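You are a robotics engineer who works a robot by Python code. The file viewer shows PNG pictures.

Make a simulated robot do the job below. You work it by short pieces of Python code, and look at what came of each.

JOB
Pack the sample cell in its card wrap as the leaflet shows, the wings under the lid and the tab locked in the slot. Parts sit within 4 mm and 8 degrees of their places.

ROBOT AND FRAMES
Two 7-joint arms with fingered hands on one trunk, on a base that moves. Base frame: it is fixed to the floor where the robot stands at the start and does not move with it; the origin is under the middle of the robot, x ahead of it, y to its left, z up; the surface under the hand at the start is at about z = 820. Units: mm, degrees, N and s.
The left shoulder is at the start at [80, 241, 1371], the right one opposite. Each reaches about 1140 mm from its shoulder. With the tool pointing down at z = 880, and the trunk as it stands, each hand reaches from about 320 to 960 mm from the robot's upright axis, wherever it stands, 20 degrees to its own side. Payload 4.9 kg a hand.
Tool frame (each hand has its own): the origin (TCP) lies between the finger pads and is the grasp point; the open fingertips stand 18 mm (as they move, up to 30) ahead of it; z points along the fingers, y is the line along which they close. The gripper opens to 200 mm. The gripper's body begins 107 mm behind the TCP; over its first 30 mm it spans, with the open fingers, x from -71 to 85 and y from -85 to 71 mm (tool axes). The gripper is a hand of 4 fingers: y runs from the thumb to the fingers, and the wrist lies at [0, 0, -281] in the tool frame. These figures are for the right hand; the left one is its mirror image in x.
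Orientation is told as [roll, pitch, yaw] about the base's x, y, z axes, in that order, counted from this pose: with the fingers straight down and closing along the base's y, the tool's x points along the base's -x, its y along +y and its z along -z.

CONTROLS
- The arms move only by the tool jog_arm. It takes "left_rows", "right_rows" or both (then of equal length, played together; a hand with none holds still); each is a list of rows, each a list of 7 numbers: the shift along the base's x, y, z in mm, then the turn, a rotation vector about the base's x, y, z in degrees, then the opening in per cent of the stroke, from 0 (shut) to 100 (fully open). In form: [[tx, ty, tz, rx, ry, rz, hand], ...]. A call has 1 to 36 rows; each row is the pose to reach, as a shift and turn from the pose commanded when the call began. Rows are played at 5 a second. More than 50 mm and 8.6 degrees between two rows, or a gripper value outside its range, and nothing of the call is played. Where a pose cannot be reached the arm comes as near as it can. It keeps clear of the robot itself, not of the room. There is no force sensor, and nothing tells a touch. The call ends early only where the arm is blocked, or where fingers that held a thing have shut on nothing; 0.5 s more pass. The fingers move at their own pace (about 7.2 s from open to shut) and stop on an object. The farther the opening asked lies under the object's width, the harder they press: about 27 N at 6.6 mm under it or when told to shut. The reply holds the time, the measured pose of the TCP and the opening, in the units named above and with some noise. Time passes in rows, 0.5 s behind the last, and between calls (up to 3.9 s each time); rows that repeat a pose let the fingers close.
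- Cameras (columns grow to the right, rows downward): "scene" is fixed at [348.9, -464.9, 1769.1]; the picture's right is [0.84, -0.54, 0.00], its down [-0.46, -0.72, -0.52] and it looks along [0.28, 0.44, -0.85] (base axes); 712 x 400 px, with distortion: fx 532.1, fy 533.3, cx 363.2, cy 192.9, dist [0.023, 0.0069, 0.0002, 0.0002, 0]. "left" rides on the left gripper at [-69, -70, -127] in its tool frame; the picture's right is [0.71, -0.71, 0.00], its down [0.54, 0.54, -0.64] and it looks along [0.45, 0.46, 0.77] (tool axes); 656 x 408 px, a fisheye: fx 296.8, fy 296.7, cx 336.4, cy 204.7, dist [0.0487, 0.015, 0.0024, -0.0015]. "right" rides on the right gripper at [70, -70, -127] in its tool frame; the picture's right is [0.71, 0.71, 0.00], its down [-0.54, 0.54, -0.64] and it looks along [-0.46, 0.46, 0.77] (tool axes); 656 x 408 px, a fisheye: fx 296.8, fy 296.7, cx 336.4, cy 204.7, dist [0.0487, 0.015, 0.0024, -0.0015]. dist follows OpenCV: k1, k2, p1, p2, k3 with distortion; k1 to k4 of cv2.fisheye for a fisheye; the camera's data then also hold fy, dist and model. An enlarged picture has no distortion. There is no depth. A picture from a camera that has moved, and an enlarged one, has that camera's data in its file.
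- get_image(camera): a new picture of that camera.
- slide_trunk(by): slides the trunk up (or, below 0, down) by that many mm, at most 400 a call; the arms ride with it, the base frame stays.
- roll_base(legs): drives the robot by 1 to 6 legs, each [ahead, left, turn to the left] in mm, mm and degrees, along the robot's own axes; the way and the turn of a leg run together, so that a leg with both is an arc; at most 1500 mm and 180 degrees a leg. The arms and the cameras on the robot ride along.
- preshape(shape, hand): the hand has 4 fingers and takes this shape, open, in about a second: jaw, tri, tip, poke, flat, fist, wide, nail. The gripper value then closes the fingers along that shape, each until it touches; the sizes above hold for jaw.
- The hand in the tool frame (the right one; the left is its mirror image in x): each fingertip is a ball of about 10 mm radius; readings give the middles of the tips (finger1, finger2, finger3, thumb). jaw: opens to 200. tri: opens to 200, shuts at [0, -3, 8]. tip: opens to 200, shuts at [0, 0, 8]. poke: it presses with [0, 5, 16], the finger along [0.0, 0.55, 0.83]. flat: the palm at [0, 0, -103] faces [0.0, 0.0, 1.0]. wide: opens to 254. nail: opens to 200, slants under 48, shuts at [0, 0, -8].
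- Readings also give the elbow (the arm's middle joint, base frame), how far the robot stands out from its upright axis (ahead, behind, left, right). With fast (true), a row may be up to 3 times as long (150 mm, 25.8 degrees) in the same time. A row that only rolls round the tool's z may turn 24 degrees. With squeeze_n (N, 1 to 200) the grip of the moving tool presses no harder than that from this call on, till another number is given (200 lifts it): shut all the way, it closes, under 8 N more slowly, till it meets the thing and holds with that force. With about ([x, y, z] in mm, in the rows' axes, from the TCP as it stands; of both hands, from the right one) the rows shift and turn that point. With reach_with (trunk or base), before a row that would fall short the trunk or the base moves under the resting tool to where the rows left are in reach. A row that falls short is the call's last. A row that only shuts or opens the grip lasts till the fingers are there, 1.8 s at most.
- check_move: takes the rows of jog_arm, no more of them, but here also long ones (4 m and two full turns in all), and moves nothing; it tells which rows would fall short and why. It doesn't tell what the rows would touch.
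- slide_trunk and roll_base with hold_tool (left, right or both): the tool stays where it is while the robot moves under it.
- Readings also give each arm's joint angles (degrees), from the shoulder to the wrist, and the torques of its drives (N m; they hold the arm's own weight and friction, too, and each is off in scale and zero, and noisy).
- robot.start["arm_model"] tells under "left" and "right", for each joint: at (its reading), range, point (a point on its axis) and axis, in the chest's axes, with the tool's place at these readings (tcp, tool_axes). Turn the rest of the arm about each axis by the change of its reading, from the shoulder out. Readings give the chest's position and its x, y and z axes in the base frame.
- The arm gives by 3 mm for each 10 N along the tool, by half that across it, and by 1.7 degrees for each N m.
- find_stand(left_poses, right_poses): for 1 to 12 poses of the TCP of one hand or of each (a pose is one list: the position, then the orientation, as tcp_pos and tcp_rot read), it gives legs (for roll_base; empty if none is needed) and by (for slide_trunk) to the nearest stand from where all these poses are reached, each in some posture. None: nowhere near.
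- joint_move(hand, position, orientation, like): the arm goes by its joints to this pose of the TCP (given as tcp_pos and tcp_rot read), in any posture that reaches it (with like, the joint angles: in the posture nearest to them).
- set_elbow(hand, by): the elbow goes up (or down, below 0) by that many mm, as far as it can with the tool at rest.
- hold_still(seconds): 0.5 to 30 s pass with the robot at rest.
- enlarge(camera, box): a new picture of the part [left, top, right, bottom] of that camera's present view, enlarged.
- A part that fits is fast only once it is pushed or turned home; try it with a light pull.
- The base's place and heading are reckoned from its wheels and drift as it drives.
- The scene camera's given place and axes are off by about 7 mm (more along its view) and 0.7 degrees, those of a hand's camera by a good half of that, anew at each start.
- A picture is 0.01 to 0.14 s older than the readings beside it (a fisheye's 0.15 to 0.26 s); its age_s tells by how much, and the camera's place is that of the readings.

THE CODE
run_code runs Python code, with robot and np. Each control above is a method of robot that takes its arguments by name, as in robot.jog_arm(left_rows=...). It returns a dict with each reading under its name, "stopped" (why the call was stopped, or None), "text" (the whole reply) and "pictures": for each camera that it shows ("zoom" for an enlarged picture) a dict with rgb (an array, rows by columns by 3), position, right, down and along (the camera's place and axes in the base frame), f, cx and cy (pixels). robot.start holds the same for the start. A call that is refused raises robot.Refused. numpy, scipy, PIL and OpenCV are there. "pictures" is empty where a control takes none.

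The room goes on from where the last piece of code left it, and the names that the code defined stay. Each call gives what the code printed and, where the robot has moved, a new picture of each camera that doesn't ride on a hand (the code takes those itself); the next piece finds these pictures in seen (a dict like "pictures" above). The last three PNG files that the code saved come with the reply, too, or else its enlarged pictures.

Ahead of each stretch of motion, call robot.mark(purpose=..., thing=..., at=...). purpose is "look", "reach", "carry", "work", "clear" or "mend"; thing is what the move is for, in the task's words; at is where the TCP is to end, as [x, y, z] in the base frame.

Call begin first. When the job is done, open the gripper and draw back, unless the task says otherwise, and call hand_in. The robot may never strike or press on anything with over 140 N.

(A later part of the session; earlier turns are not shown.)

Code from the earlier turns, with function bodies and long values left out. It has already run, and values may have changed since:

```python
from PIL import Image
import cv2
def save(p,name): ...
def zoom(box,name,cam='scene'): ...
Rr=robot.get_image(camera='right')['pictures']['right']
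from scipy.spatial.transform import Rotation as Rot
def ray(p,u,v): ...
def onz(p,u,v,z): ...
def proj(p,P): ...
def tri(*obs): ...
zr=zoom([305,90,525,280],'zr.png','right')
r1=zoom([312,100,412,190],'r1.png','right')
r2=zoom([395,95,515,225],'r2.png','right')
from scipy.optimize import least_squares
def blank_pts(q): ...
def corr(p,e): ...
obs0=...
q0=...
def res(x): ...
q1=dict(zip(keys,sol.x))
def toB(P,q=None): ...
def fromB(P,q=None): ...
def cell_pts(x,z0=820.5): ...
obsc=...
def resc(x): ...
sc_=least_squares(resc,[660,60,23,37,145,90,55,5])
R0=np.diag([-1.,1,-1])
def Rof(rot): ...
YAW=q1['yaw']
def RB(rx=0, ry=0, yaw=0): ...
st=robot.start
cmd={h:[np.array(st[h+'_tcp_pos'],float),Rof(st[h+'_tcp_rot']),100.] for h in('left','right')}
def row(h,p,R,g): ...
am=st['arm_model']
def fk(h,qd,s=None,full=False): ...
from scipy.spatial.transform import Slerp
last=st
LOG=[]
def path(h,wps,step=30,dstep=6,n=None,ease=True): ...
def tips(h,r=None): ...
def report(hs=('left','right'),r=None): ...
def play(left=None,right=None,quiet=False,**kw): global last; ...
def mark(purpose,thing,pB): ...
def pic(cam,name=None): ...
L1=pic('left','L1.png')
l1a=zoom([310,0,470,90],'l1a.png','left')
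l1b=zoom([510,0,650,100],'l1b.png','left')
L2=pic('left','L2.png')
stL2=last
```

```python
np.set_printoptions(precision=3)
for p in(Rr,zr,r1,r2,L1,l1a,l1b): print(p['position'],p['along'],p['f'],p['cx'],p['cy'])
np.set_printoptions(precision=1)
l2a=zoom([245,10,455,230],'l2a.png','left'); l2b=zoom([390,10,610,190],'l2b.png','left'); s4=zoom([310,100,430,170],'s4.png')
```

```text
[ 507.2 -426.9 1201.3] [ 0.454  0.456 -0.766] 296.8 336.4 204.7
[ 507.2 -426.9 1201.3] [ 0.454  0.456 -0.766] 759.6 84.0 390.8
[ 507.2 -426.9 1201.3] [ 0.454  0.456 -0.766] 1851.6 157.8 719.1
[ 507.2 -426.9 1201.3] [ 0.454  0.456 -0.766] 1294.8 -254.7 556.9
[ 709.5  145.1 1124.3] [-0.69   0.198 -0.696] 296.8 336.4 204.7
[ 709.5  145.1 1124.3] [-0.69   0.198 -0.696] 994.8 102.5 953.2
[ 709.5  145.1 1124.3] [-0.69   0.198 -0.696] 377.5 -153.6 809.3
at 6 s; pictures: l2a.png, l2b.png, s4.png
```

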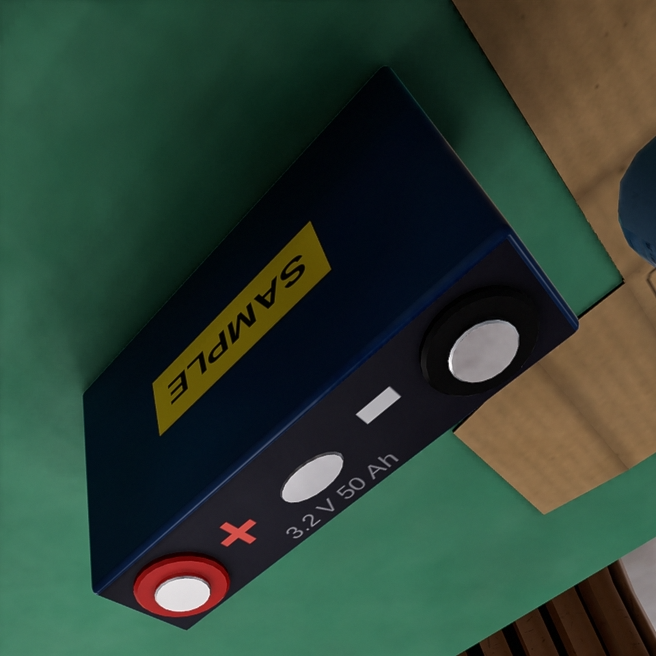

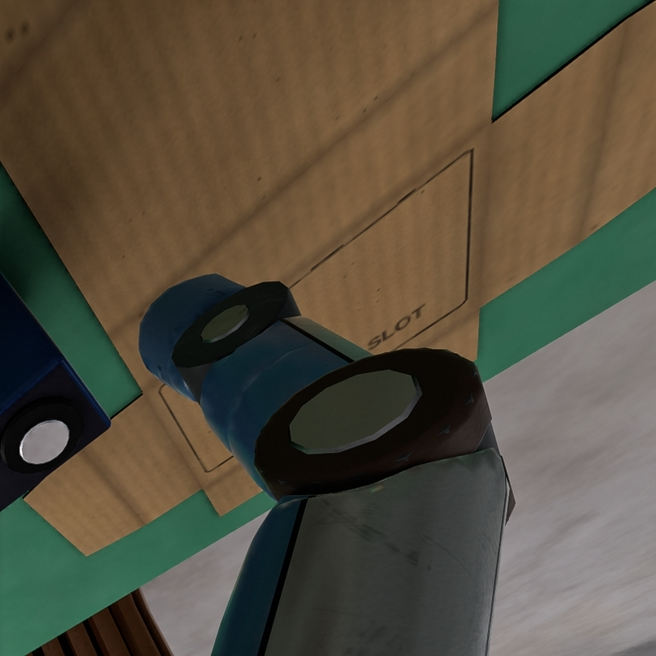

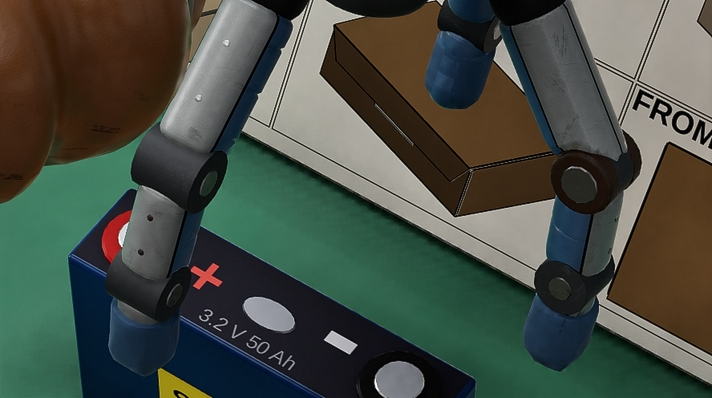

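```python
def tipsW(h,r):
    A=Rof(r[h+'_tcp_rot']).as_matrix()@R0
    return np.array([np.array(r[h+'_tcp_pos'])+A@t for t in r[h+'_fingertips']])
# (camera, view id, picture, points, sigma px)
OBS=[(c_,c_+'0',p,d,1.3) for c_,p,d in obs0]+[(c_,c_+'0',p,d,2) for c_,p,d in obsc]
OBS+=[('left','L1',l1a,dict(cBLt=(70,350),cFLt=(201,493),cBLb=(48,236),red=(218,351),vent=(472,75)),2.5),
('left','L1',l1b,dict(lidL=(54,130),bBR=(514,171),oBR=(491,203),oFR=(454,403),bFR=(465,412),FR=(452,478),bBL=(147,485),oBL=(163,480),oFL=(189,590),cBRt=(163,200),cFRt=(187,337),blk=(126,333)),1.5),
('left','L2',l2a,dict(cBRb=(386,64),cBLb=(82,396),cBLt=(92,593),cFLt=(188,631),cFRt=(581,326),cBRt=(510,228),red=(182,594),blk=(483,352),vent=(312,477),bBL=(624,282),wLB=(453,432),wLF=(546,514)),2),
('left','L2',l2b,dict(bBR=(492,123),oBR=(473,148),oFR=(466,303),bFR=(480,308),bBL=(142,396),oBL=(159,388),oFL=(207,473),bFL=(204,490),FL=(219,517),wLF=(87,556),wLB=(23,498)),1.3)]
KN=[('scene','scene0',s4,tipsW('left',stL2)[[2,3,1]],[(143,340),(558,335),(457,77)],5),
('left',None,L2,tipsW('left',stL2),[(181,68),(236,261),(425,262),(478,67)],2),
('right',None,Rr,tipsW('right',st),[(504,59),(436,272),(236,275),(166,63)],2.5)]
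fixed=dict(af=0,asL=0,asR=0,awL=0,awR=0,ab=0,al=0,afl=0,at=0)
def bundle(show=True):
    ks=[k for k in q0 if k not in fixed]; views=sorted({o[1] for o in OBS if o[0]!='scene'})
    n=len(ks)
    def un(x):
        q=dict(zip(ks,x),**fixed); c_=x[n:n+8]; E={'scene':x[n+8:n+14],'right':x[n+14:n+20],'left':x[n+20:n+26]}
        V={v:x[n+26+6*i:n+32+6*i] for i,v in enumerate(views)}; return q,c_,E,V
    def res(x):
        q,c_,E,V=un(x); P=blank_pts(q); P.update(cell_pts(c_,q['z']-1.5)); r=[]
        for cam,v,p,d,sg in OBS: r+=list((proj(corr(p,E[cam]+V.get(v,0)),[P[k] for k in d])-np.array(list(d.values()))).ravel()/sg)
        for cam,v,p,X,uv,sg in KN: r+=list((proj(corr(p,E[cam]),X)-np.array(uv)).ravel()/sg)
        r+=list(E['scene']/[5,5,8,.5,.5,.5])+list(E['right']/[2.5,2.5,4,.3,.3,.3])+list(E['left']/[2.5,2.5,4,.3,.3,.3])+[(q['z']-822)/8]
        for v in V.values(): r+=list(v/[.4,.4,.4,.1,.1,.1])
        return np.array(r)
    s=least_squares(res,np.r_[[q1[k] for k in ks],sc_.x,np.zeros(18+6*len(views))],loss='soft_l1',f_scale=2)
    sd=np.sqrt(np.diag(np.linalg.inv(s.jac.T@s.jac))); q,c_,E_,V=un(s.x)
    if show:
        print(s.cost,len(s.fun)); print('; '.join(f'{k} {v:.1f}±{e:.1f}' for k,v,e in zip(ks,s.x,sd)))
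        print('cell',c_,sd[n:n+8],'B',toB([*c_[:2],0]),'blank B',toB([q['cx'],q['cy'],q['z']])); print({k:np.round(v,2).tolist() for k,v in {**E_,**V}.items()})
        for cam,v,p,X,uv,sg in KN: print(cam,(proj(corr(p,E_[cam]),X)-np.array(uv)).ravel())
    return q,c_,E_
q2,cell2,E=bundle()
```

```text
211.52949069015537 289
cx 582.7±0.7; cy -149.2±0.6; yaw 23.5±0.1; z 821.3±1.0; W 155.3±0.4; D 106.7±0.4; Ds 105.5±0.4; o0 -40.7±0.2; o1 49.0±0.3; oW 141.4±0.4; Hf 42.1±0.3; sl0 18.9±0.3; sl1 24.9±0.3; slW 44.1±0.3; Hs 41.7±0.2; Lw 44.3±0.3; tp 7.9±0.2; Hb 46.0±0.5; Ll 110.7±0.6; Lf 22.7±0.4; Lt 9.1±0.4; ch 12.1±0.3; tW0 39.8±0.6; tW1 34.1±0.5
cell [662.9  74.3  23.5  36.9 146.   96.1  53.8   5. ] [0.7 0.7 0.2 0.3 0.5 0.5 0.3 0.5] B [164.9 174.4   0. ] blank B [  1.7   1.9 821.3]
{'scene': [-6.12, -2.51, 6.99, 0.41, -0.02, -0.4], 'right': [0.68, -3.02, 2.36, 0.25, -0.08, 0.33], 'left': [4.92, 0.72, 3.31, -0.07, -0.02, -0.67], 'L1': [0.21, 0.1, -0.31, 0.05, 0.11, -0.02], 'L2': [-0.38, -0.04, 0.3, -0.06, -0.16, -0.08], 'right0': [0.02, 0.0, -0.06, 0.02, -0.0, 0.01]}
scene [   6.1   -4.    -3.9   -1.  -372.9   -0.6]
left [ 1.6 -2.8  0.7 -0.8 -0.2  0.7  0.6  2.2]
right [-2.6  2.1  1.3  0.5 -0.7 -1.8  1.3 -2.1]
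at 6 s; pictures: none, as the robot has not moved
```

```python
KN[0]=('scene','scene0',s4,tipsW('left',stL2)[[2,3,0]],[(143,340),(558,335),(457,77)],4)
q2,cell2,E=bundle()
q1=dict(q2); YAW=q1['yaw']; print('cell in B',toB([*cell2[:2],0]), toB(cmd['left'][0]))
```

```text
67.29641682877252 289
cx 583.0±0.7; cy -149.4±0.6; yaw 23.5±0.1; z 821.4±1.0; W 155.2±0.4; D 106.5±0.3; Ds 105.4±0.4; o0 -40.6±0.2; o1 49.0±0.3; oW 141.2±0.4; Hf 42.1±0.3; sl0 18.9±0.3; sl1 24.9±0.3; slW 44.1±0.3; Hs 41.6±0.2; Lw 44.2±0.3; tp 7.9±0.2; Hb 45.9±0.5; Ll 110.6±0.6; Lf 22.6±0.4; Lt 9.1±0.4; ch 12.1±0.3; tW0 39.8±0.6; tW1 34.1±0.5
cell [663.3  73.9  23.4  36.9 145.9  96.   53.8   4.9] [0.6 0.6 0.2 0.3 0.5 0.5 0.3 0.5] B [165.2 173.8   0. ] blank B [  1.9   1.6 821.4]
{'scene': [-5.85, -3.07, 8.0, 0.38, -0.01, -0.32], 'right': [0.73, -3.01, 2.64, 0.26, -0.11, 0.39], 'left': [5.27, 0.37, 3.05, -0.08, -0.08, -0.63], 'L1': [0.23, -0.01, -0.38, 0.07, 0.11, -0.02], 'L2': [-0.3, -0.07, 0.3, -0.06, -0.16, -0.07], 'right0': [0.03, 0.01, -0.03, 0.02, -0.01, 0.02]}
scene [ 3.9 -4.  -5.7 -1.6  0.9  4.9]
left [ 1.3 -1.7  0.7 -0.4 -0.4  1.   0.   2.8]
right [-2.4  1.7  1.6  0.5 -0.7 -1.5  0.9 -2.1]
cell in B [162.6 172.8   0. ] [192.4 172.1 960. ]
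at 6 s; pictures: none, as the robot has not moved
```

```python
def tcp_for(G,R,off=(0,0,8)):
    return toB(fromB(G)-R.as_matrix()@R0@np.array(off,float))
G0=np.array([167.6,172.8,868.5]); Rg=RB(0,17,0)
mark('reach','sample cell',tcp_for(G0,Rg))
pl=path('left',[(tcp_for(G0,Rg),Rg,79)],step=20)
pl+= [(pl[-1][0],Rg,70)]*2
play(left=pl)
print(tips('left'))
L3=pic('left','L3.png'); s5=zoom([290,100,450,220],'s5.png')
```

```text
left B [169.7 173.6 877.6] err [-0.3  0.8  1.4] rot [0.0, 16.8, 23.4] w 131.9 
  tips [[-66.3, -0.8, 8.1], [0.8, 79.6, 8.1], [66.4, -0.8, 8.1], [0.3, -83.2, 7.2]] 
  q [-51.3, 75.7, 101.6, 81.1, -79.8, -93.1, 80.8] tq [-1.66, 29.82, -14.12, -0.47, -0.05, -0.47, 0.56] elbow [-152.6  153.5 1254.9]
[[230.8 172.7 850.7]
 [166.6 253.2 870.1]
 [103.8 172.8 889. ]
 [167.2  90.4 870.8]]
at 9 s; pictures: scene, L3.png, s5.png
```

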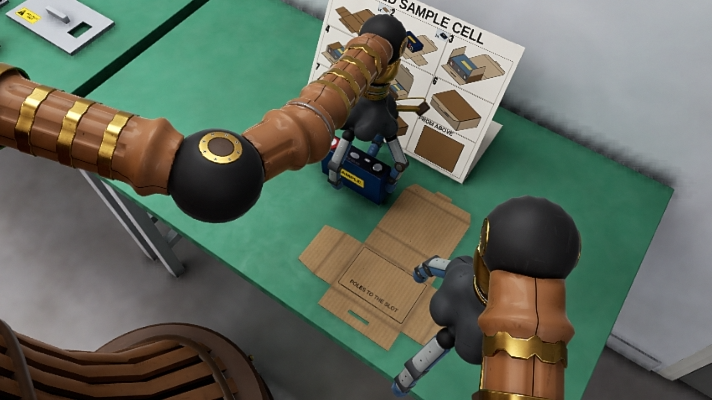

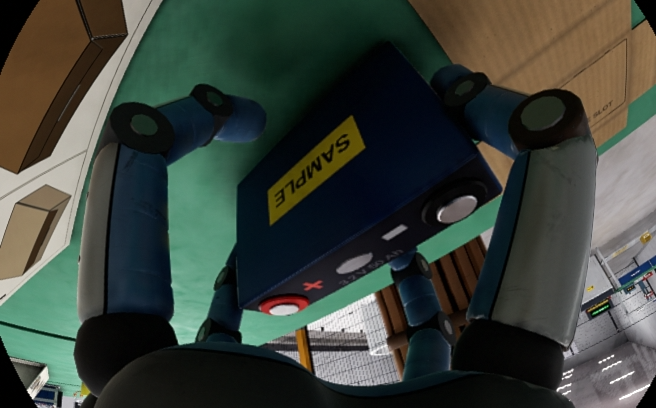

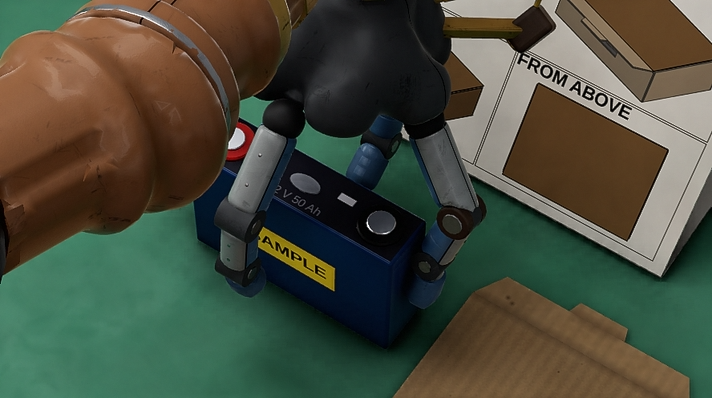

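```python
r=robot.get_image(camera='left'); print(r.keys(), r.get('left_fingertips'))
def piv(th):
    t=np.radians(th); rx,rz=23.5,50.
    G=np.array([144.1+rx*np.cos(t)-rz*np.sin(t),172.8,820-1.5+rx*np.sin(t)+rz*np.cos(t)-2*min(1,th/35)])
    tilt=np.interp(th,[0,27,45,90],[17,-10,-10,0]); R=RB(0,tilt,0)
    return (fromB(tcp_for(G,R)),R,70)
ft=r.get('left_fingertips')
if ft is None or abs(ft[0][0])>63:
    mark('work','sample cell',toB(piv(90)[0]))
    play(left=[piv(t) for t in(3,8,14,20,26,32,38,44,50,55)])
    print(tips('left'))
    L4=pic('left','L4.png'); s5=zoom([280,120,440,240],'s5.png'); r5=zoom([400,200,520,320],'r5.png','right')
```

```text
dict_keys(['stopped', 'text', 'taken', 'pictures']) None
left B [115.5 173.8 873.7] err [-0.1  1.   1.3] rot [-0.1, -8.1, 23.5] w 141.3 
  tips [[-79.4, -0.7, 8.7], [-0.2, 79.9, 9.1], [79.2, -0.3, 7.5], [0.6, -81.4, 7.5]] 
  q [-75.7, 71.6, 104.0, 107.0, -66.2, -74.7, 78.3] tq [-1.22, 23.4, -14.61, 2.02, -0.14, 0.41, 0.48] elbow [-334.5  138.1 1218.2]
[[195.3 173.1 876.3]
 [116.9 253.7 864.6]
 [ 38.1 173.4 855.1]
 [115.9  92.4 866.3]]
at 12 s; pictures: scene, L4.png, s5.png, r5.png
```

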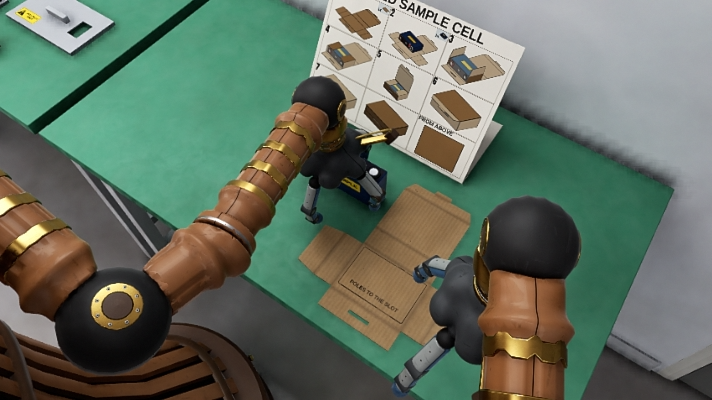

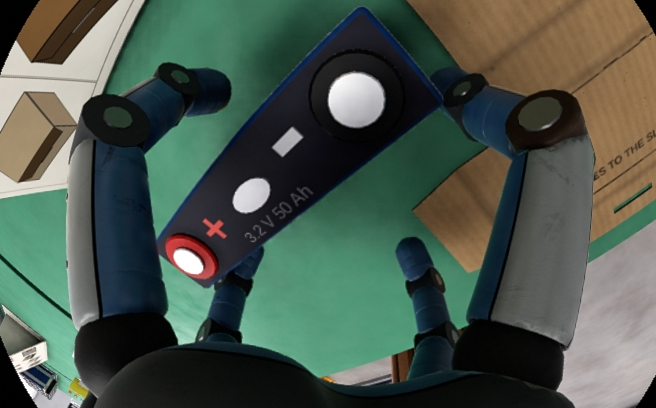

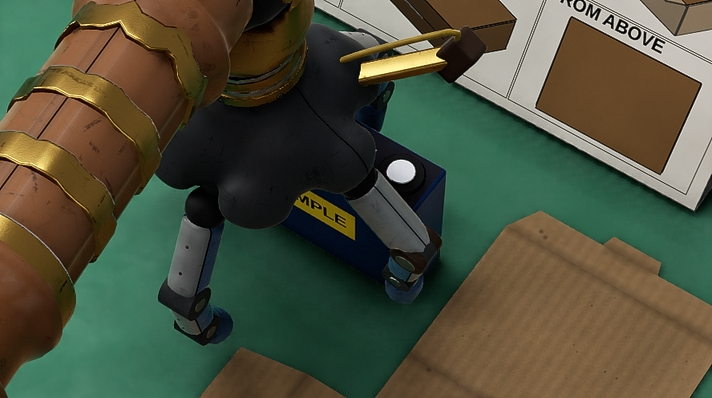

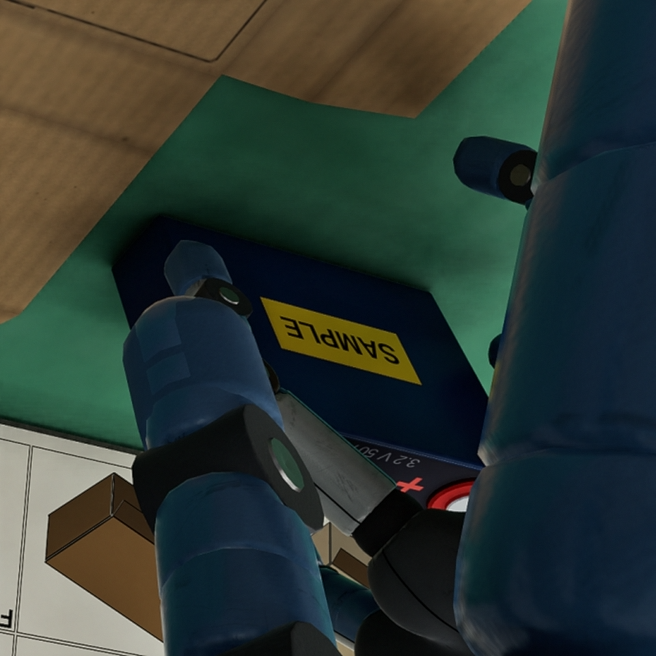

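```python
print(LOG[-2]['text']); print(LOG[-1]['text'])
def overlay(p,cam,segs,name,pts=(),col=(255,0,255)):
    pc=corr(p,E[cam]); im=np.ascontiguousarray(p['rgb']).astype(np.uint8).copy()
    for a_,b_ in segs:
        X=np.linspace(a_,b_,12)
        if ((X-pc['position'])@pc['along']).min()<5: continue
        uv=proj(pc,X); cv2.polylines(im,[np.int32(np.clip(uv,-5000,5000)*16)],False,col,1,cv2.LINE_AA,4)
    for X in pts:
        uv=proj(pc,X)[0]; cv2.circle(im,tuple(np.int32(uv*16)),40,(0,255,255),1,cv2.LINE_AA,4)
    Image.fromarray(im).save(name)
def cell_segs(P):
    ks=[k for k in P if k[0]=='c']; return [(P[a_],P[b_]) for a_ in ks for b_ in ks if a_<b_ and sum(x!=y for x,y in zip(a_,b_))==1]
Pc=cell_pts(cell2,820)
l4=zoom([130,0,480,310],'tmp.png','left')
overlay(l4,'left',cell_segs(Pc),'o1.png',[Pc['red'],Pc['blk'],Pc['vent']]); overlay(r5,'right',cell_segs(Pc),'o2.png',tipsW('left',last)); overlay(L3,'left',cell_segs(Pc),'o3.png',tipsW('left',LOG[-2]))
```

```text
clock: 9.1
left_tcp_pos: [669.5, 77.4, 877.6]
left_tcp_rot: [0.0, 16.8, 23.4]
left_width: 131.9
left_shape: jaw
left_fingertips: [[-66.3, -0.8, 8.1], [0.8, 79.6, 8.1], [66.4, -0.8, 8.1], [0.3, -83.2, 7.2]]
left_joint angles: [-51.3, 75.7, 101.6, 81.1, -79.8, -93.1, 80.8]
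left_joint torques: [-1.66, 29.82, -14.12, -0.47, -0.05, -0.47, 0.56]
left_elbow: [381.9, -69.3, 1254.9]
right_tcp_pos: [577.2, -356.9, 1073.4]
right_tcp_rot: [0.2, 0.2, -0.1]
right_width: 199.7
right_shape: jaw
right_fingertips: [[108.8, 0.1, 7.5], [0.1, 109.0, 8.1], [-109.0, 0.6, 8.1], [-0.1, -109.8, 8.2]]
right_joint angles: [68.8, 76.8, -82.9, 119.7, 81.7, -102.5, -40.8]
right_joint torques: [0.19, 23.24, 13.16, 2.19, -0.21, -0.38, -0.13]
right_elbow: [275.1, -631.8, 1272.7]
left joints allow a turn about the tool's z of: [260.0, -90.0]
trunk travel left (down, up): [-388.0, 452.0]
robot x, y, heading: [0.1, 1.1, -0.2]
stands out: [824.0, 300.0, 347.0, 725.0]
chest position: [5.6, -4.3, 1371.1]
chest axes: [[1.0, 0.0, -0.0045], [0.0, 1.0, 0.0026], [0.0045, -0.0026, 1.0]]
clock: 11.6
left_tcp_pos: [619.7, 56.0, 873.7]
left_tcp_rot: [-0.1, -8.1, 23.5]
left_width: 141.3
left_shape: jaw
left_fingertips: [[-79.4, -0.7, 8.7], [-0.2, 79.9, 9.1], [79.2, -0.3, 7.5], [0.6, -81.4, 7.5]]
left_joint angles: [-75.7, 71.6, 104.0, 107.0, -66.2, -74.7, 78.3]
left_joint torques: [-1.22, 23.4, -14.61, 2.02, -0.14, 0.41, 0.48]
left_elbow: [221.2, -155.9, 1218.2]
right_tcp_pos: [577.1, -357.0, 1073.4]
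right_tcp_rot: [0.2, 0.2, -0.1]
right_width: 199.7
right_shape: jaw
right_fingertips: [[108.8, 0.1, 7.5], [0.1, 109.0, 8.1], [-109.0, 0.6, 8.1], [-0.1, -109.8, 8.2]]
right_joint angles: [68.6, 76.9, -82.9, 119.6, 81.7, -102.6, -40.8]
right_joint torques: [0.55, 23.24, 13.17, 2.53, -0.24, -0.39, -0.1]
right_elbow: [276.5, -631.8, 1275.6]
left joints allow a turn about the tool's z of: [290.0, -100.0]
trunk travel left (down, up): [-388.0, 452.0]
robot x, y, heading: [0.1, 1.1, -0.2]
stands out: [719.0, 300.0, 332.0, 725.0]
chest position: [5.2, -3.7, 1371.0]
chest axes: [[1.0, 0.0, -0.0037], [0.0, 1.0, 0.003], [0.0037, -0.003, 1.0]]
at 12 s; pictures: o1.png, o2.png, o3.png
```

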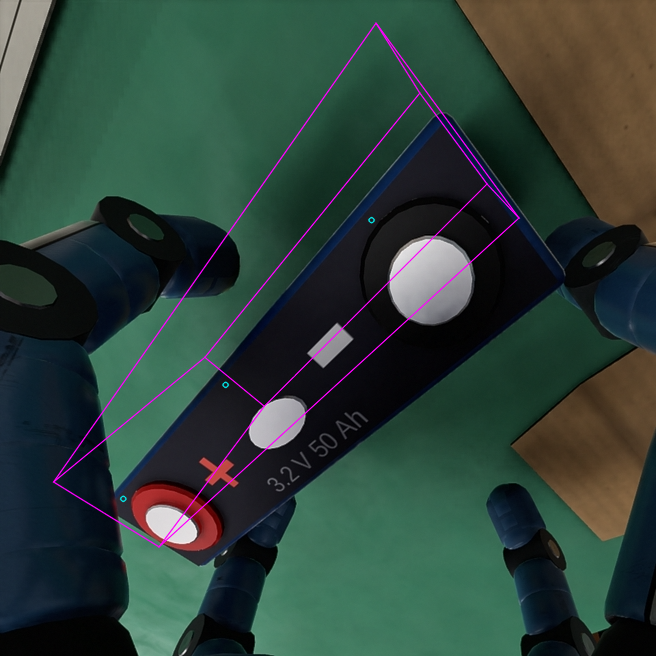

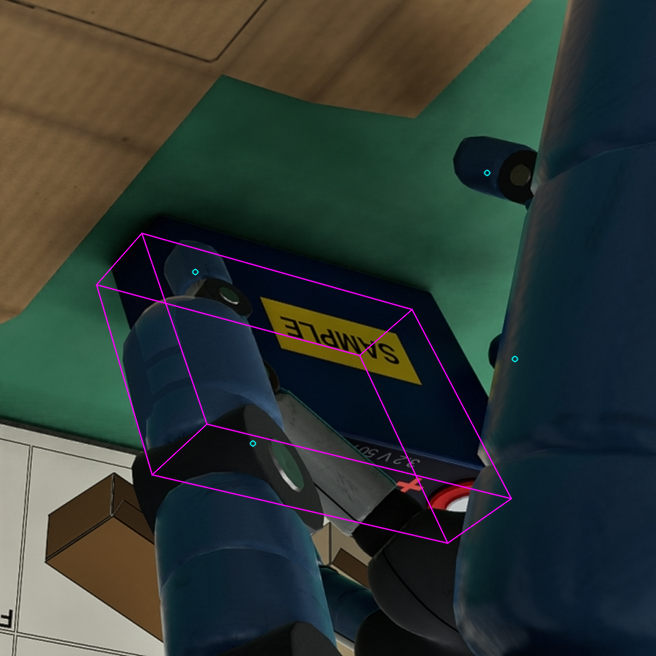

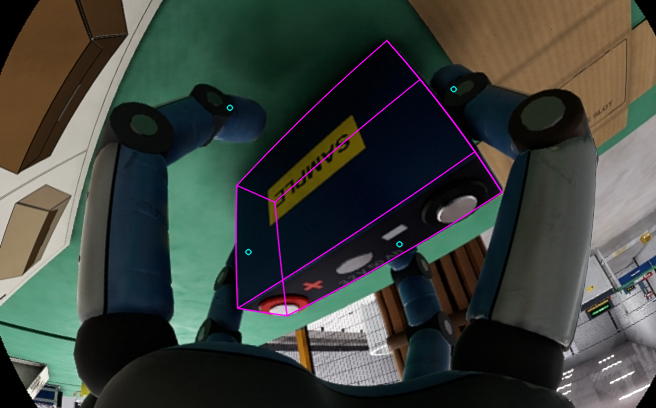

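```python
mark('mend','sample cell',[152,174,880])
last=robot.preshape(shape='tip',hand='left'); cmd['left'][2]=100; report(['left']); print(tips('left'))
l5=zoom([130,0,480,310],'l5.png','left'); L5=pic('left','L5.png'); s5=zoom([270,100,450,250],'s5.png')
def fitcell(obs,x0):
    def res(x):
        P=cell_pts(np.r_[x,cell2[3:]],820);r=[]
        for cam,p,d,sg in obs: r+=list((proj(corr(p,E[cam]),[P[k] for k in d])-np.array(list(d.values()))).ravel()/sg)
        return np.array(r)
    s=least_squares(res,x0); print(toB([*s.x[:2],0]),s.x[2]-YAW,s.fun); return s.x
cx=fitcell([('left',l4,dict(cBRt=(443,108),cFRt=(570,277),cFLt=(200,567),cBLt=(110,506),red=(171,524),blk=(431,280),vent=(277,423)),3),('right',r5,dict(cFRb=(158,213),cFLb=(430,292),cBRb=(110,265)),1.5)],cell2[:3])
```

```text
left B [115.6 173.6 873.7] err [0.1 0.8 1.3] rot [-0.1, -8.0, 23.5] w 197.8 
  tips [[-141.2, -0.6, -8.9], [0.4, 108.6, 9.3], [140.4, -0.2, -9.2], [0.1, -110.5, 7.6]] 
  q [-75.7, 71.6, 103.9, 106.9, -66.2, -74.8, 78.2] tq [-1.33, 23.87, -14.85, 1.42, -0.06, 0.38, 0.39] elbow [-334.5  138.1 1218.2]
[[254.2 173.1 902.2]
 [116.5 282.2 864.2]
 [-24.7 173.3 863.3]
 [116.6  63.1 866.4]]
[147.6 171.7   0. ] 0.04193798347967004 [ 0.4 -1.4 -0.3 -0.7 -0.5  0.5 -3.3  0.7 -0.4  0.5  0.  -0.5 -0.3 -0.5
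  0.2 -1.8  1.5 -2.3  1.2 -1. ]
at 12 s; pictures: scene, l5.png, L5.png, s5.png
```

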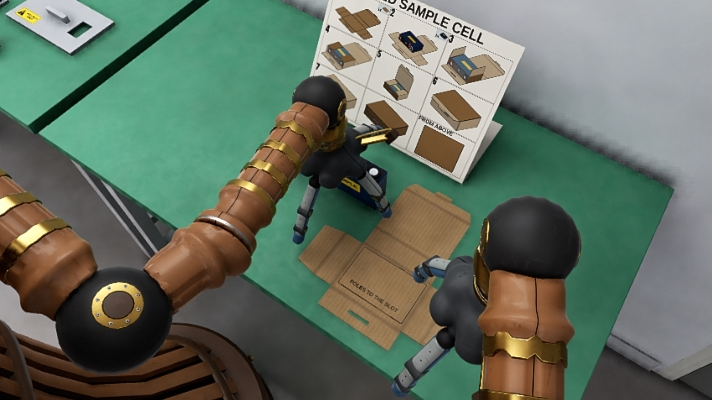

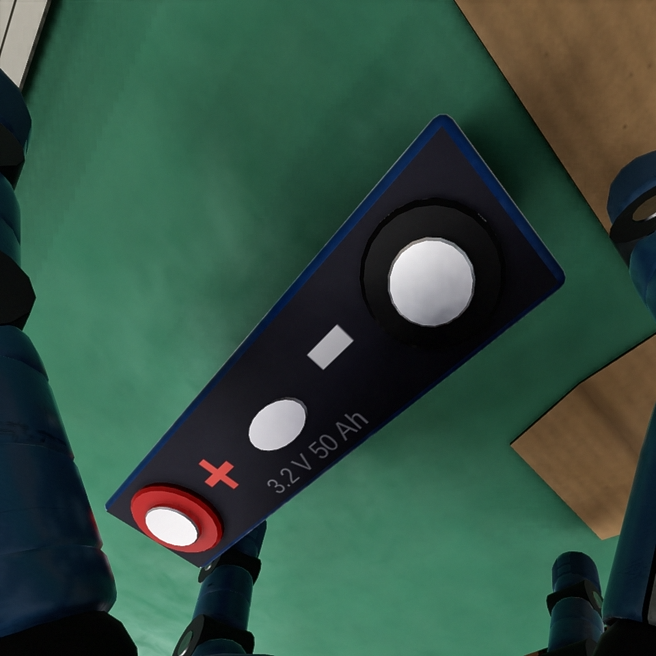

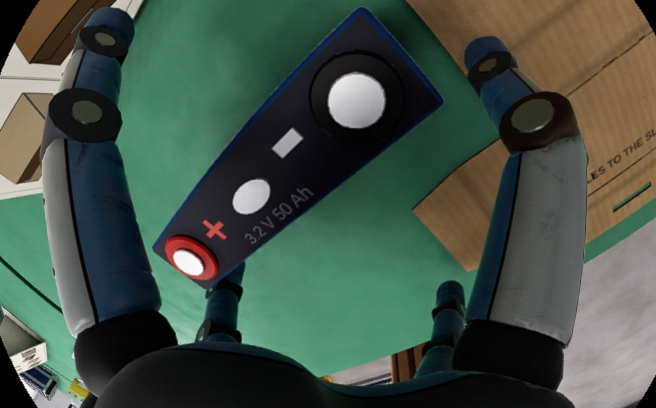

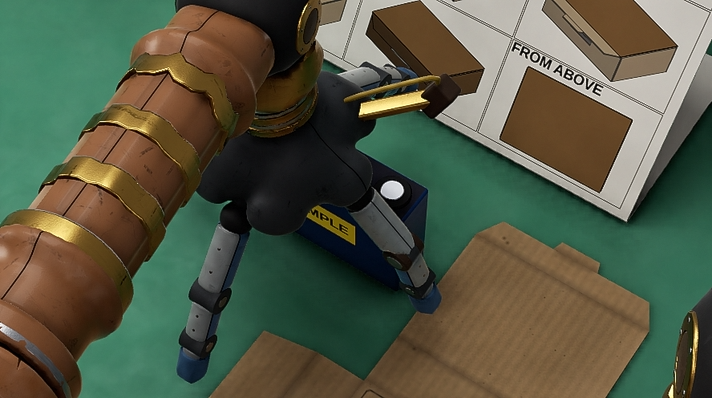

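```python
G0=np.array([152.4,171.4,867.3]); Rg=RB(0,5,0)
mark('reach','sample cell',tcp_for(G0,Rg))
pl=path('left',[(tcp_for(G0,Rg),Rg,80)],n=7)
pl+= [(pl[-1][0],Rg,0)]
play(left=pl)
print(tips('left'))
L3=pic('left','L3.png'); s5=zoom([290,110,430,220],'s5.png'); r5=zoom([400,200,520,320],'r5.png','right')
```

```text
left B [153.6 172.  875.6] err [0.5 0.6 0.3] rot [0.1, 5.1, 23.4] w 139.9 
  tips [[-132.1, -0.4, -0.8], [0.0, 80.9, 7.9], [130.1, -0.1, -0.8], [0.0, -80.3, 8.3]] 
  q [-61.7, 74.7, 101.9, 93.7, -74.5, -84.3, 78.5] tq [-1.01, 26.78, -15.53, 2.01, -0.2, 0.05, 0.54] elbow [-229.3  133.7 1246.5]
[[285.3 171.5 864.7]
 [153.  252.9 867.9]
 [ 24.1 172.1 888. ]
 [152.8  91.7 867.2]]
at 16 s; pictures: scene, L3.png, s5.png, r5.png
```

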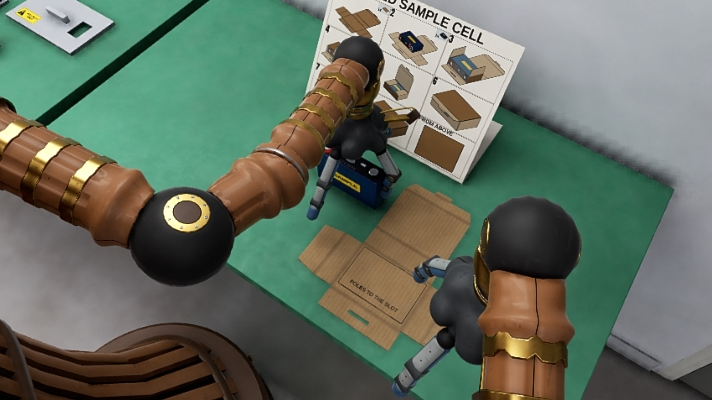

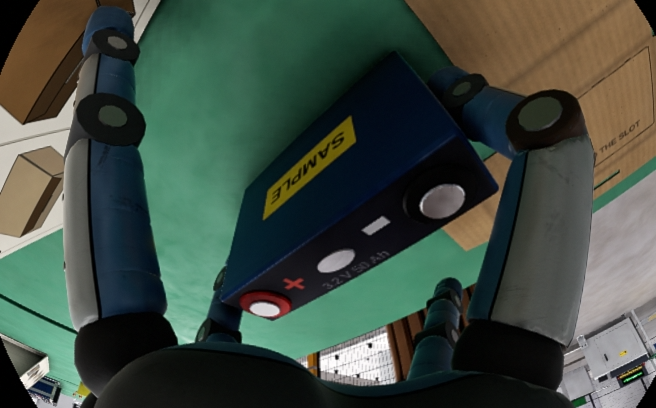

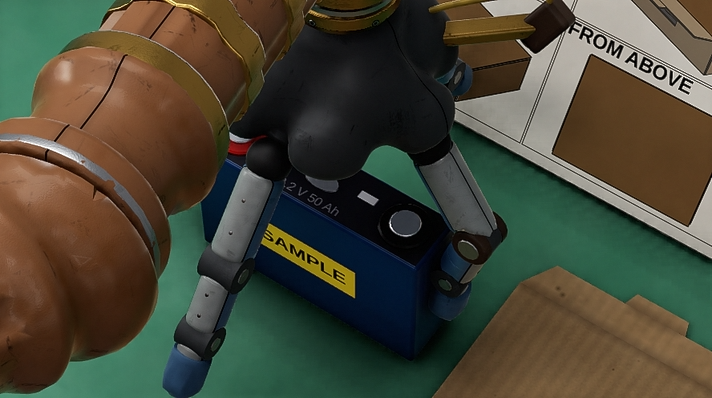

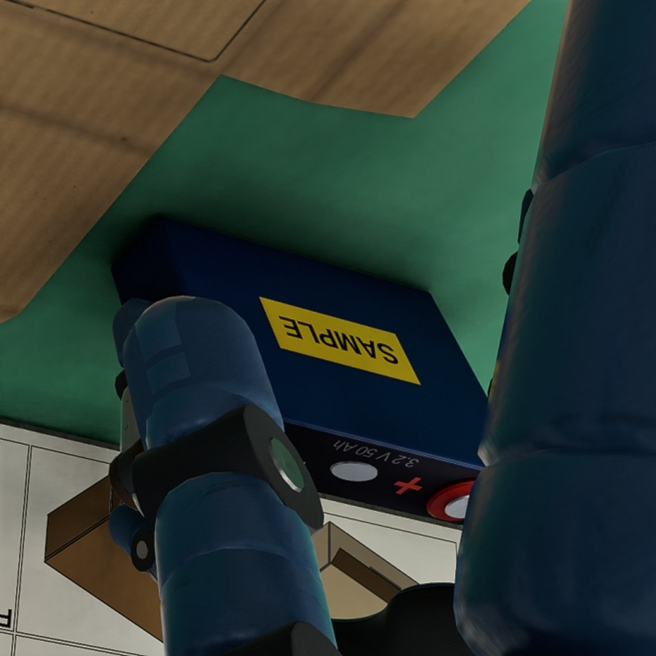

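```python
def piv(th):
    t=np.radians(th); rx,rz=23.3,47.3
    G=np.array([129.1+rx*np.cos(t)-rz*np.sin(t),171.4,820+rx*np.sin(t)+rz*np.cos(t)+np.interp(th,[0,8,22,34,90],[0,1,.5,-1,-1.5])])
    tilt=np.interp(th,[0,22,40,60,75,90],[5,-17,-17,-12,-7,0]); R=RB(0,tilt,0)
    return (fromB(tcp_for(G,R)),R,0)
mark('work','sample cell',toB(piv(90)[0]))
play(left=[piv(t) for t in(2,6,11,16,22,28,33,37)])
print(tips('left'))
L4=pic('left','L4.png'); s5=zoom([280,120,440,240],'s5.png'); r5=zoom([400,200,520,320],'r5.png','right')
```

```text
left B [116.1 172.4 878.5] err [-0.8  1.   0.1] rot [0.0, -17.7, 23.6] w 140.0 
  tips [[-127.6, -0.6, 1.6], [0.0, 80.9, 7.9], [126.9, 0.2, 1.2], [0.0, -80.3, 8.3]] 
  q [-82.4, 69.4, 104.7, 111.3, -62.1, -67.2, 80.1] tq [-1.39, 22.44, -14.46, 2.31, -0.09, 0.46, 0.52] elbow [-380.4  149.1 1204.2]
[[238.1 172.1 915.8]
 [118.3 253.3 871. ]
 [ -4.5 172.3 838.8]
 [118.8  92.1 870.6]]
at 18 s; pictures: scene, L4.png, s5.png, r5.png
```

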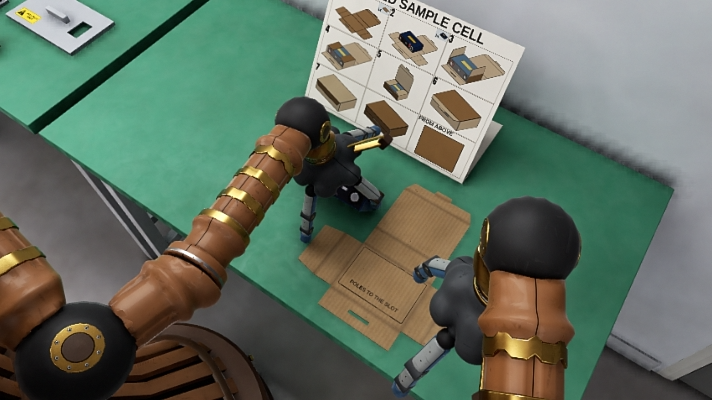

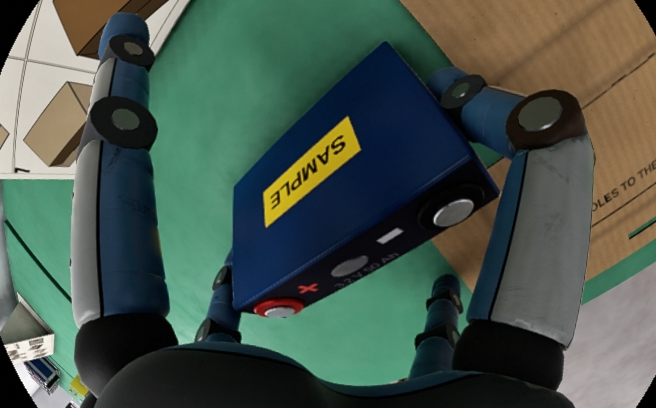

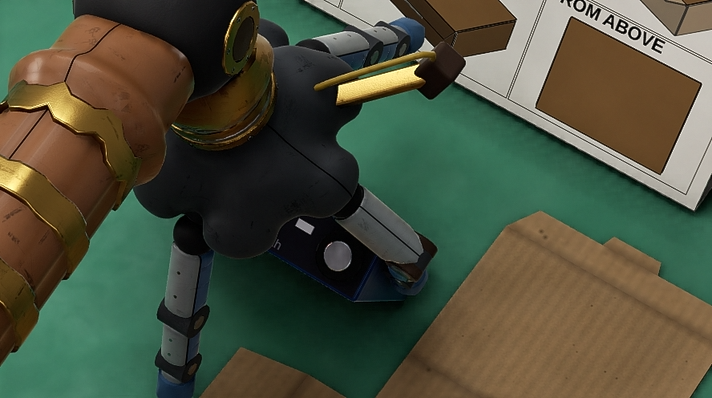

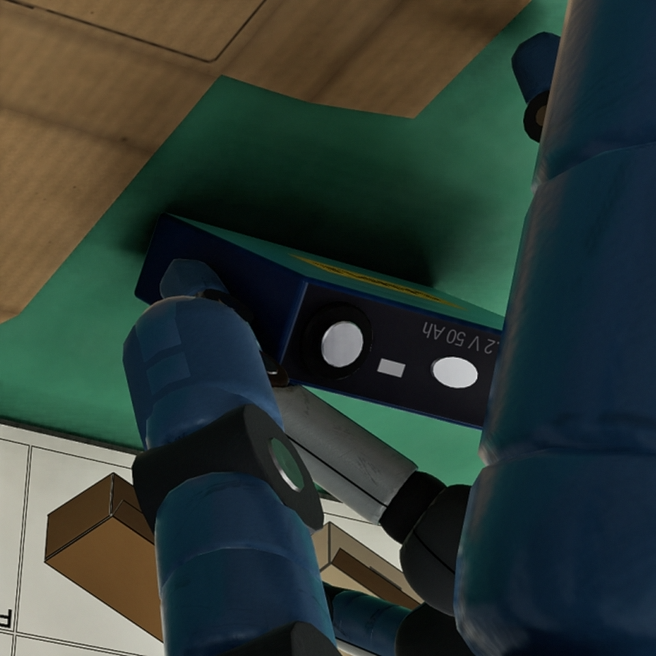

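```python
pl=[piv(t) for t in(42,49,57,65,72,79,85,89)]
play(left=pl)
T90=toB(pl[-1][0])
mark('carry','sample cell',[4,0,852])
play(left=path('left',[(T90+[-2,-2,16],RB(),0)],n=4))
print(tips('left'))
L4=pic('left','L4.png'); s5=zoom([280,150,440,300],'s5.png'); r5=zoom([400,170,530,300],'r5.png','right')
```

```text
left B [ 82.2 173.2 853. ] err [0.  1.8 2.4] rot [-0.1, -1.0, 23.4] w 140.0 
  tips [[-127.6, -0.6, 1.6], [-2.2, 80.8, 8.7], [121.7, 0.4, 4.5], [0.0, -80.3, 8.3]] 
  q [-74.8, 72.5, 106.5, 105.4, -68.0, -78.6, 78.2] tq [-1.4, 24.65, -15.38, 2.14, -0.5, -0.6, 0.42] elbow [-328.2  134.  1223.1]
left B [ 80.2 168.8 866.4] err [ 0.  -0.6 -0.2] rot [-0.2, -0.4, 23.3] w 140.5 
  tips [[-127.6, -0.6, 1.6], [0.4, 81.3, 7.8], [121.7, 0.4, 4.5], [0.0, -80.3, 8.3]] 
  q [-74.9, 73.5, 105.5, 106.1, -69.0, -79.9, 78.0] tq [-0.55, 27.67, -18.79, 2.46, -0.21, 0.08, 0.46] elbow [-330.3  133.8 1233.2]
[[207.8 167.8 865.7]
 [ 80.1 250.1 858.3]
 [-41.5 169.6 861. ]
 [ 80.   88.5 858.4]]
at 21 s; pictures: scene, L4.png, s5.png, r5.png
```

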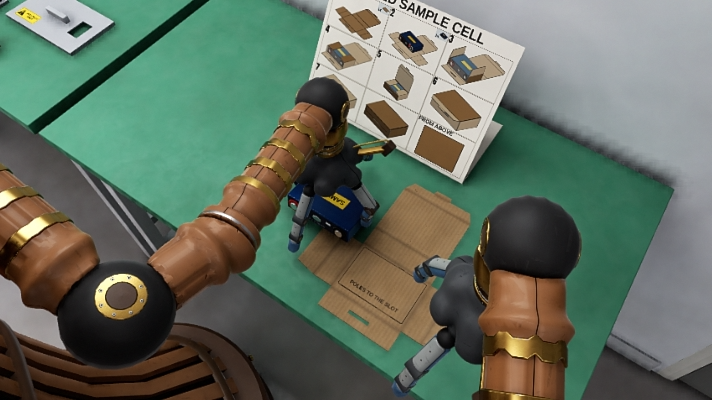

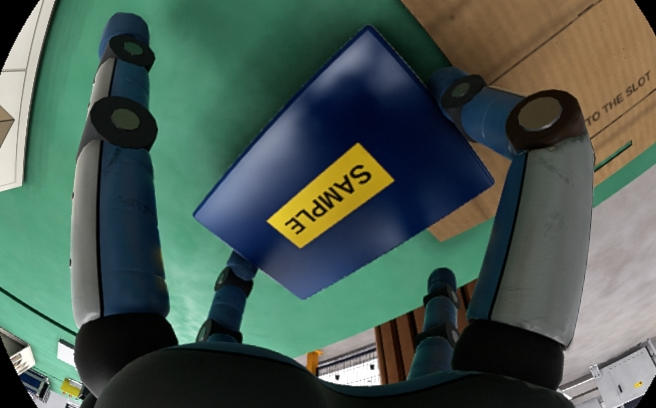

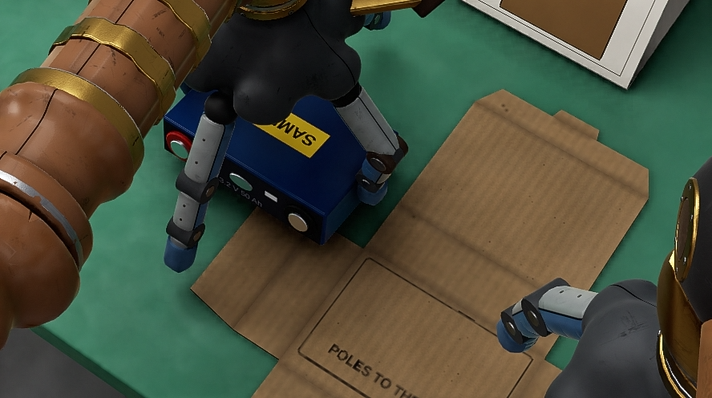

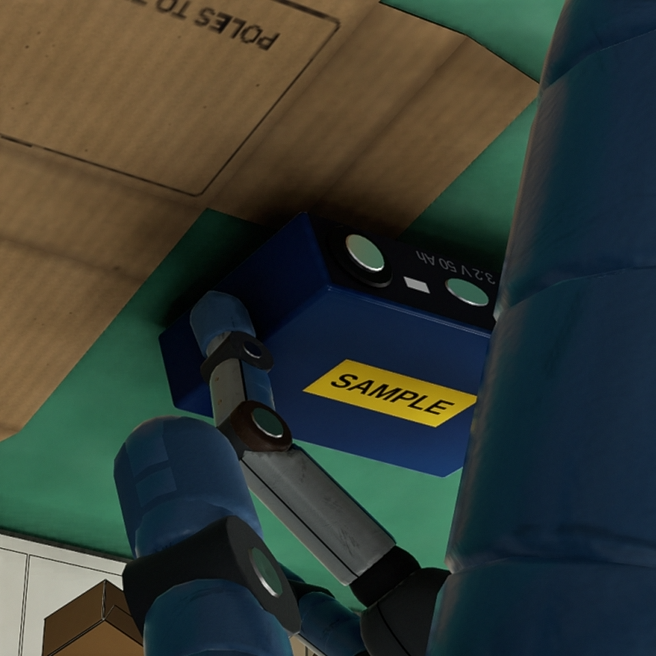

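```python
def lying_pts(x):
    # x: body centre in the B frame, rotation vector (deg) in the B frame
    P=cell_pts(np.r_[0,0,0,cell2[3:]],-cell2[5]/2); R=Rot.from_rotvec(np.radians(x[3:6]))*Rot.from_euler('y',-90,degrees=True)
    return {k:fromB(R.apply(v)+x[:3]) for k,v in P.items()}
def fitlying(obs,x0):
    def res(x):
        P=lying_pts(x);r=[]
        for cam,p,d,sg in obs: r+=list((proj(corr(p,E[cam]),[P[k] for k in d])-np.array(list(d.values()))).ravel()/sg)
        return np.array(r)
    s=least_squares(res,x0); print('cell',s.x,'res',s.fun); return s.x
xl=fitlying([('left',L4,dict(cBRb=(371,22),cBLb=(191,214),cBLt=(303,301),cBRt=(496,182)),1),
('right',r5,dict(cFRt=(305,211),cBRt=(330,286),cBRb=(174,409),cFRb=(158,337),cBLb=(445,478),blk=(365,252),vent=(467,292)),2.5),
('scene',s5,dict(cFRt=(323,246),cBRt=(324,214),cBLt=(163,118),blk=(298,221),vent=(241,181),red=(179,149)),2)],[80,169,853,0,0,0])
off=xl[:3]-toB(last['left_tcp_pos']); print('offset',off)
if np.abs(xl[3:]).max()<8:
    tgt=np.array([3.5,0,821.4+18.5])-off
    mark('carry','sample cell',tgt)
    play(left=path('left',[([45,90,885],RB(),0),(tgt+[0,0,14],RB(0,0,-xl[5]),0)],n=12),right=path('right',[([-50,-310,1020],RB(),100)],n=9))
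    L6=pic('left','L6.png'); s6=zoom([285,200,475,370],'s6.png'); R6=pic('right','R6.png')
```

```text
cell [ 77.1 169.3 853.7  -0.1   9.1   0.1] res [-1.8 -0.5 -0.7 -0.  -0.4 -0.2  0.8  1.5 -0.2 -0.3  0.2 -0.2 -0.4 -0.5
 -0.2 -0.2 -0.7  0.9  0.8  0.2  0.7  0.7 -0.3  0.9  1.   2.2  0.3  0.6
  0.2  1.7  0.5  1.3  0.6  1.3]
offset [ -3.1   0.5 -12.7]
at 21 s; pictures: none, as the robot has not moved
```

```python
mark('carry','sample cell',[5.5,0,853])
play(left=path('left',[([50,100,888],RB(0,-2),0),([10,0,873],RB(0,-4,0),0)],n=12),right=path('right',[([-50,-310,1020],RB(),100)],n=9))
L6=pic('left','L6.png'); s6=zoom([285,200,475,370],'s6.png'); R6=pic('right','R6.png')
```

```text
left B [  8.7  -0.2 872.6] err [-1.3 -0.2 -0.4] rot [-0.2, -3.9, 23.3] w 140.5 
  tips [[-127.6, -0.6, 1.6], [-1.3, 81.5, 8.3], [121.7, 0.4, 4.5], [0.0, -80.3, 8.3]] 
  q [-84.8, 70.8, 97.8, 91.5, -71.0, -79.1, 104.2] tq [-2.0, 31.74, -20.29, 3.4, -0.13, 0.53, 0.58] elbow [-399.7  149.7 1220.6]
right B [ -51.  -308.4 1021.4] err [-1.   1.6  1.4] rot [0.1, -0.2, 23.5] w 199.7 
  tips [[108.8, 0.1, 7.5], [0.1, 109.0, 8.1], [-109.0, 0.6, 8.1], [-0.1, -109.8, 8.2]] 
  q [68.0, 79.6, -88.7, 100.6, 79.7, -93.0, -81.3] tq [-0.02, 26.86, 14.53, 2.54, -0.23, -0.39, -0.19] elbow [-470.7 -326.7 1292.6]
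at 25 s; pictures: scene, L6.png, s6.png, R6.png
```

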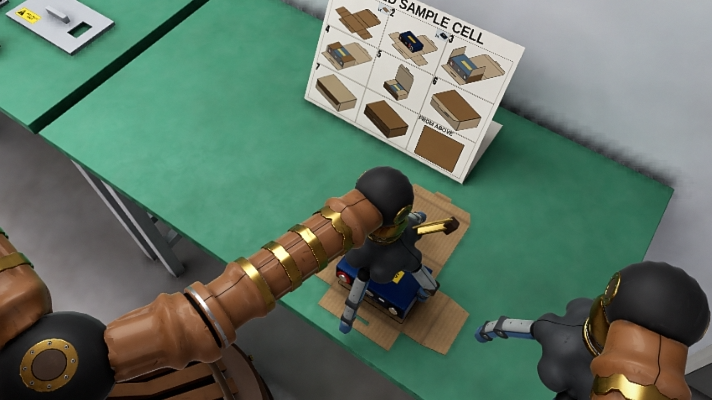

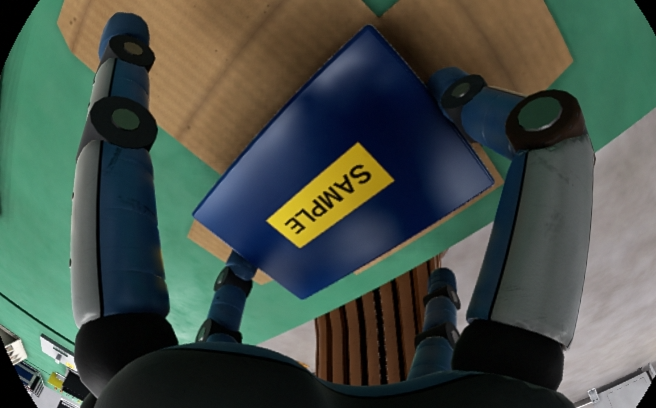

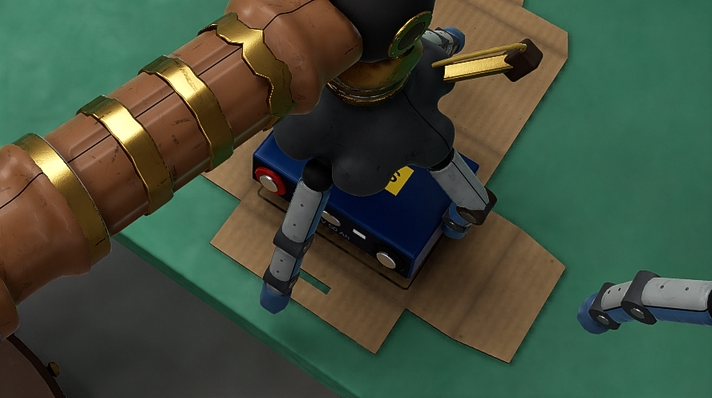

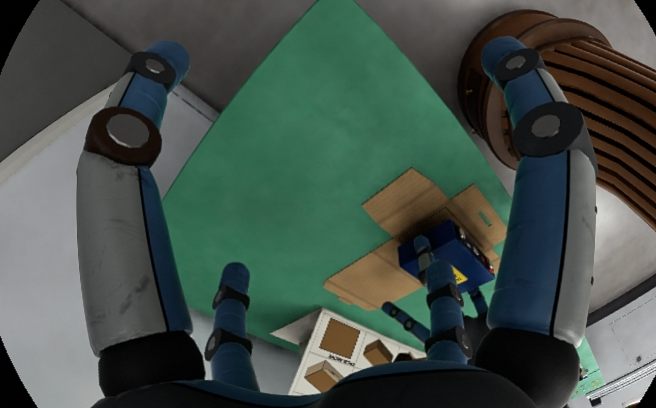

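```python
outline=['bFL','FL','FR','bFR','sRF','wRF','wRB','sRB','bBR','bkR','lidR','flapR','tbR','ttR','ttL','tbL','flapL','lidL','bkL','bBL','sLB','wLB','wLF','sLF','bFL']
def blank_segs(q):
    P=blank_pts(q); e=list(zip(outline[:-1],outline[1:]))+[('siL','siR'),('soL','soR'),('siL','soL'),('siR','soR'),('bFL','bFR'),('bBL','bBR'),('bFL','bBL'),('bFR','bBR'),('sLF','sLB'),('sRF','sRB'),('bkL','bkR'),('lidL','lidR'),('tbL','tbR')]
    return [(P[a_],P[b_]) for a_,b_ in e]
xl2=fitlying([('left',L6,dict(cBRb=(370,22),cBLb=(191,214),cBLt=(303,301),cBRt=(496,182)),1)],[6,0,860,0,5,0])
r6=zoom([315,160,515,320],'tmp.png','right'); s6=zoom([300,250,480,360],'tmp.png')
sg=blank_segs(q1)+cell_segs(lying_pts(xl2))
overlay(L6,'left',sg,'o1.png');overlay(r6,'right',sg,'o2.png');overlay(s6,'scene',sg,'o3.png')
```

```text
cell [  6.1   1.8 859.3   0.5   5.6   0.1] res [-0.  0. -0. -0.  0.  0.  0. -0.]
at 25 s; pictures: o1.png, o2.png, o3.png
```

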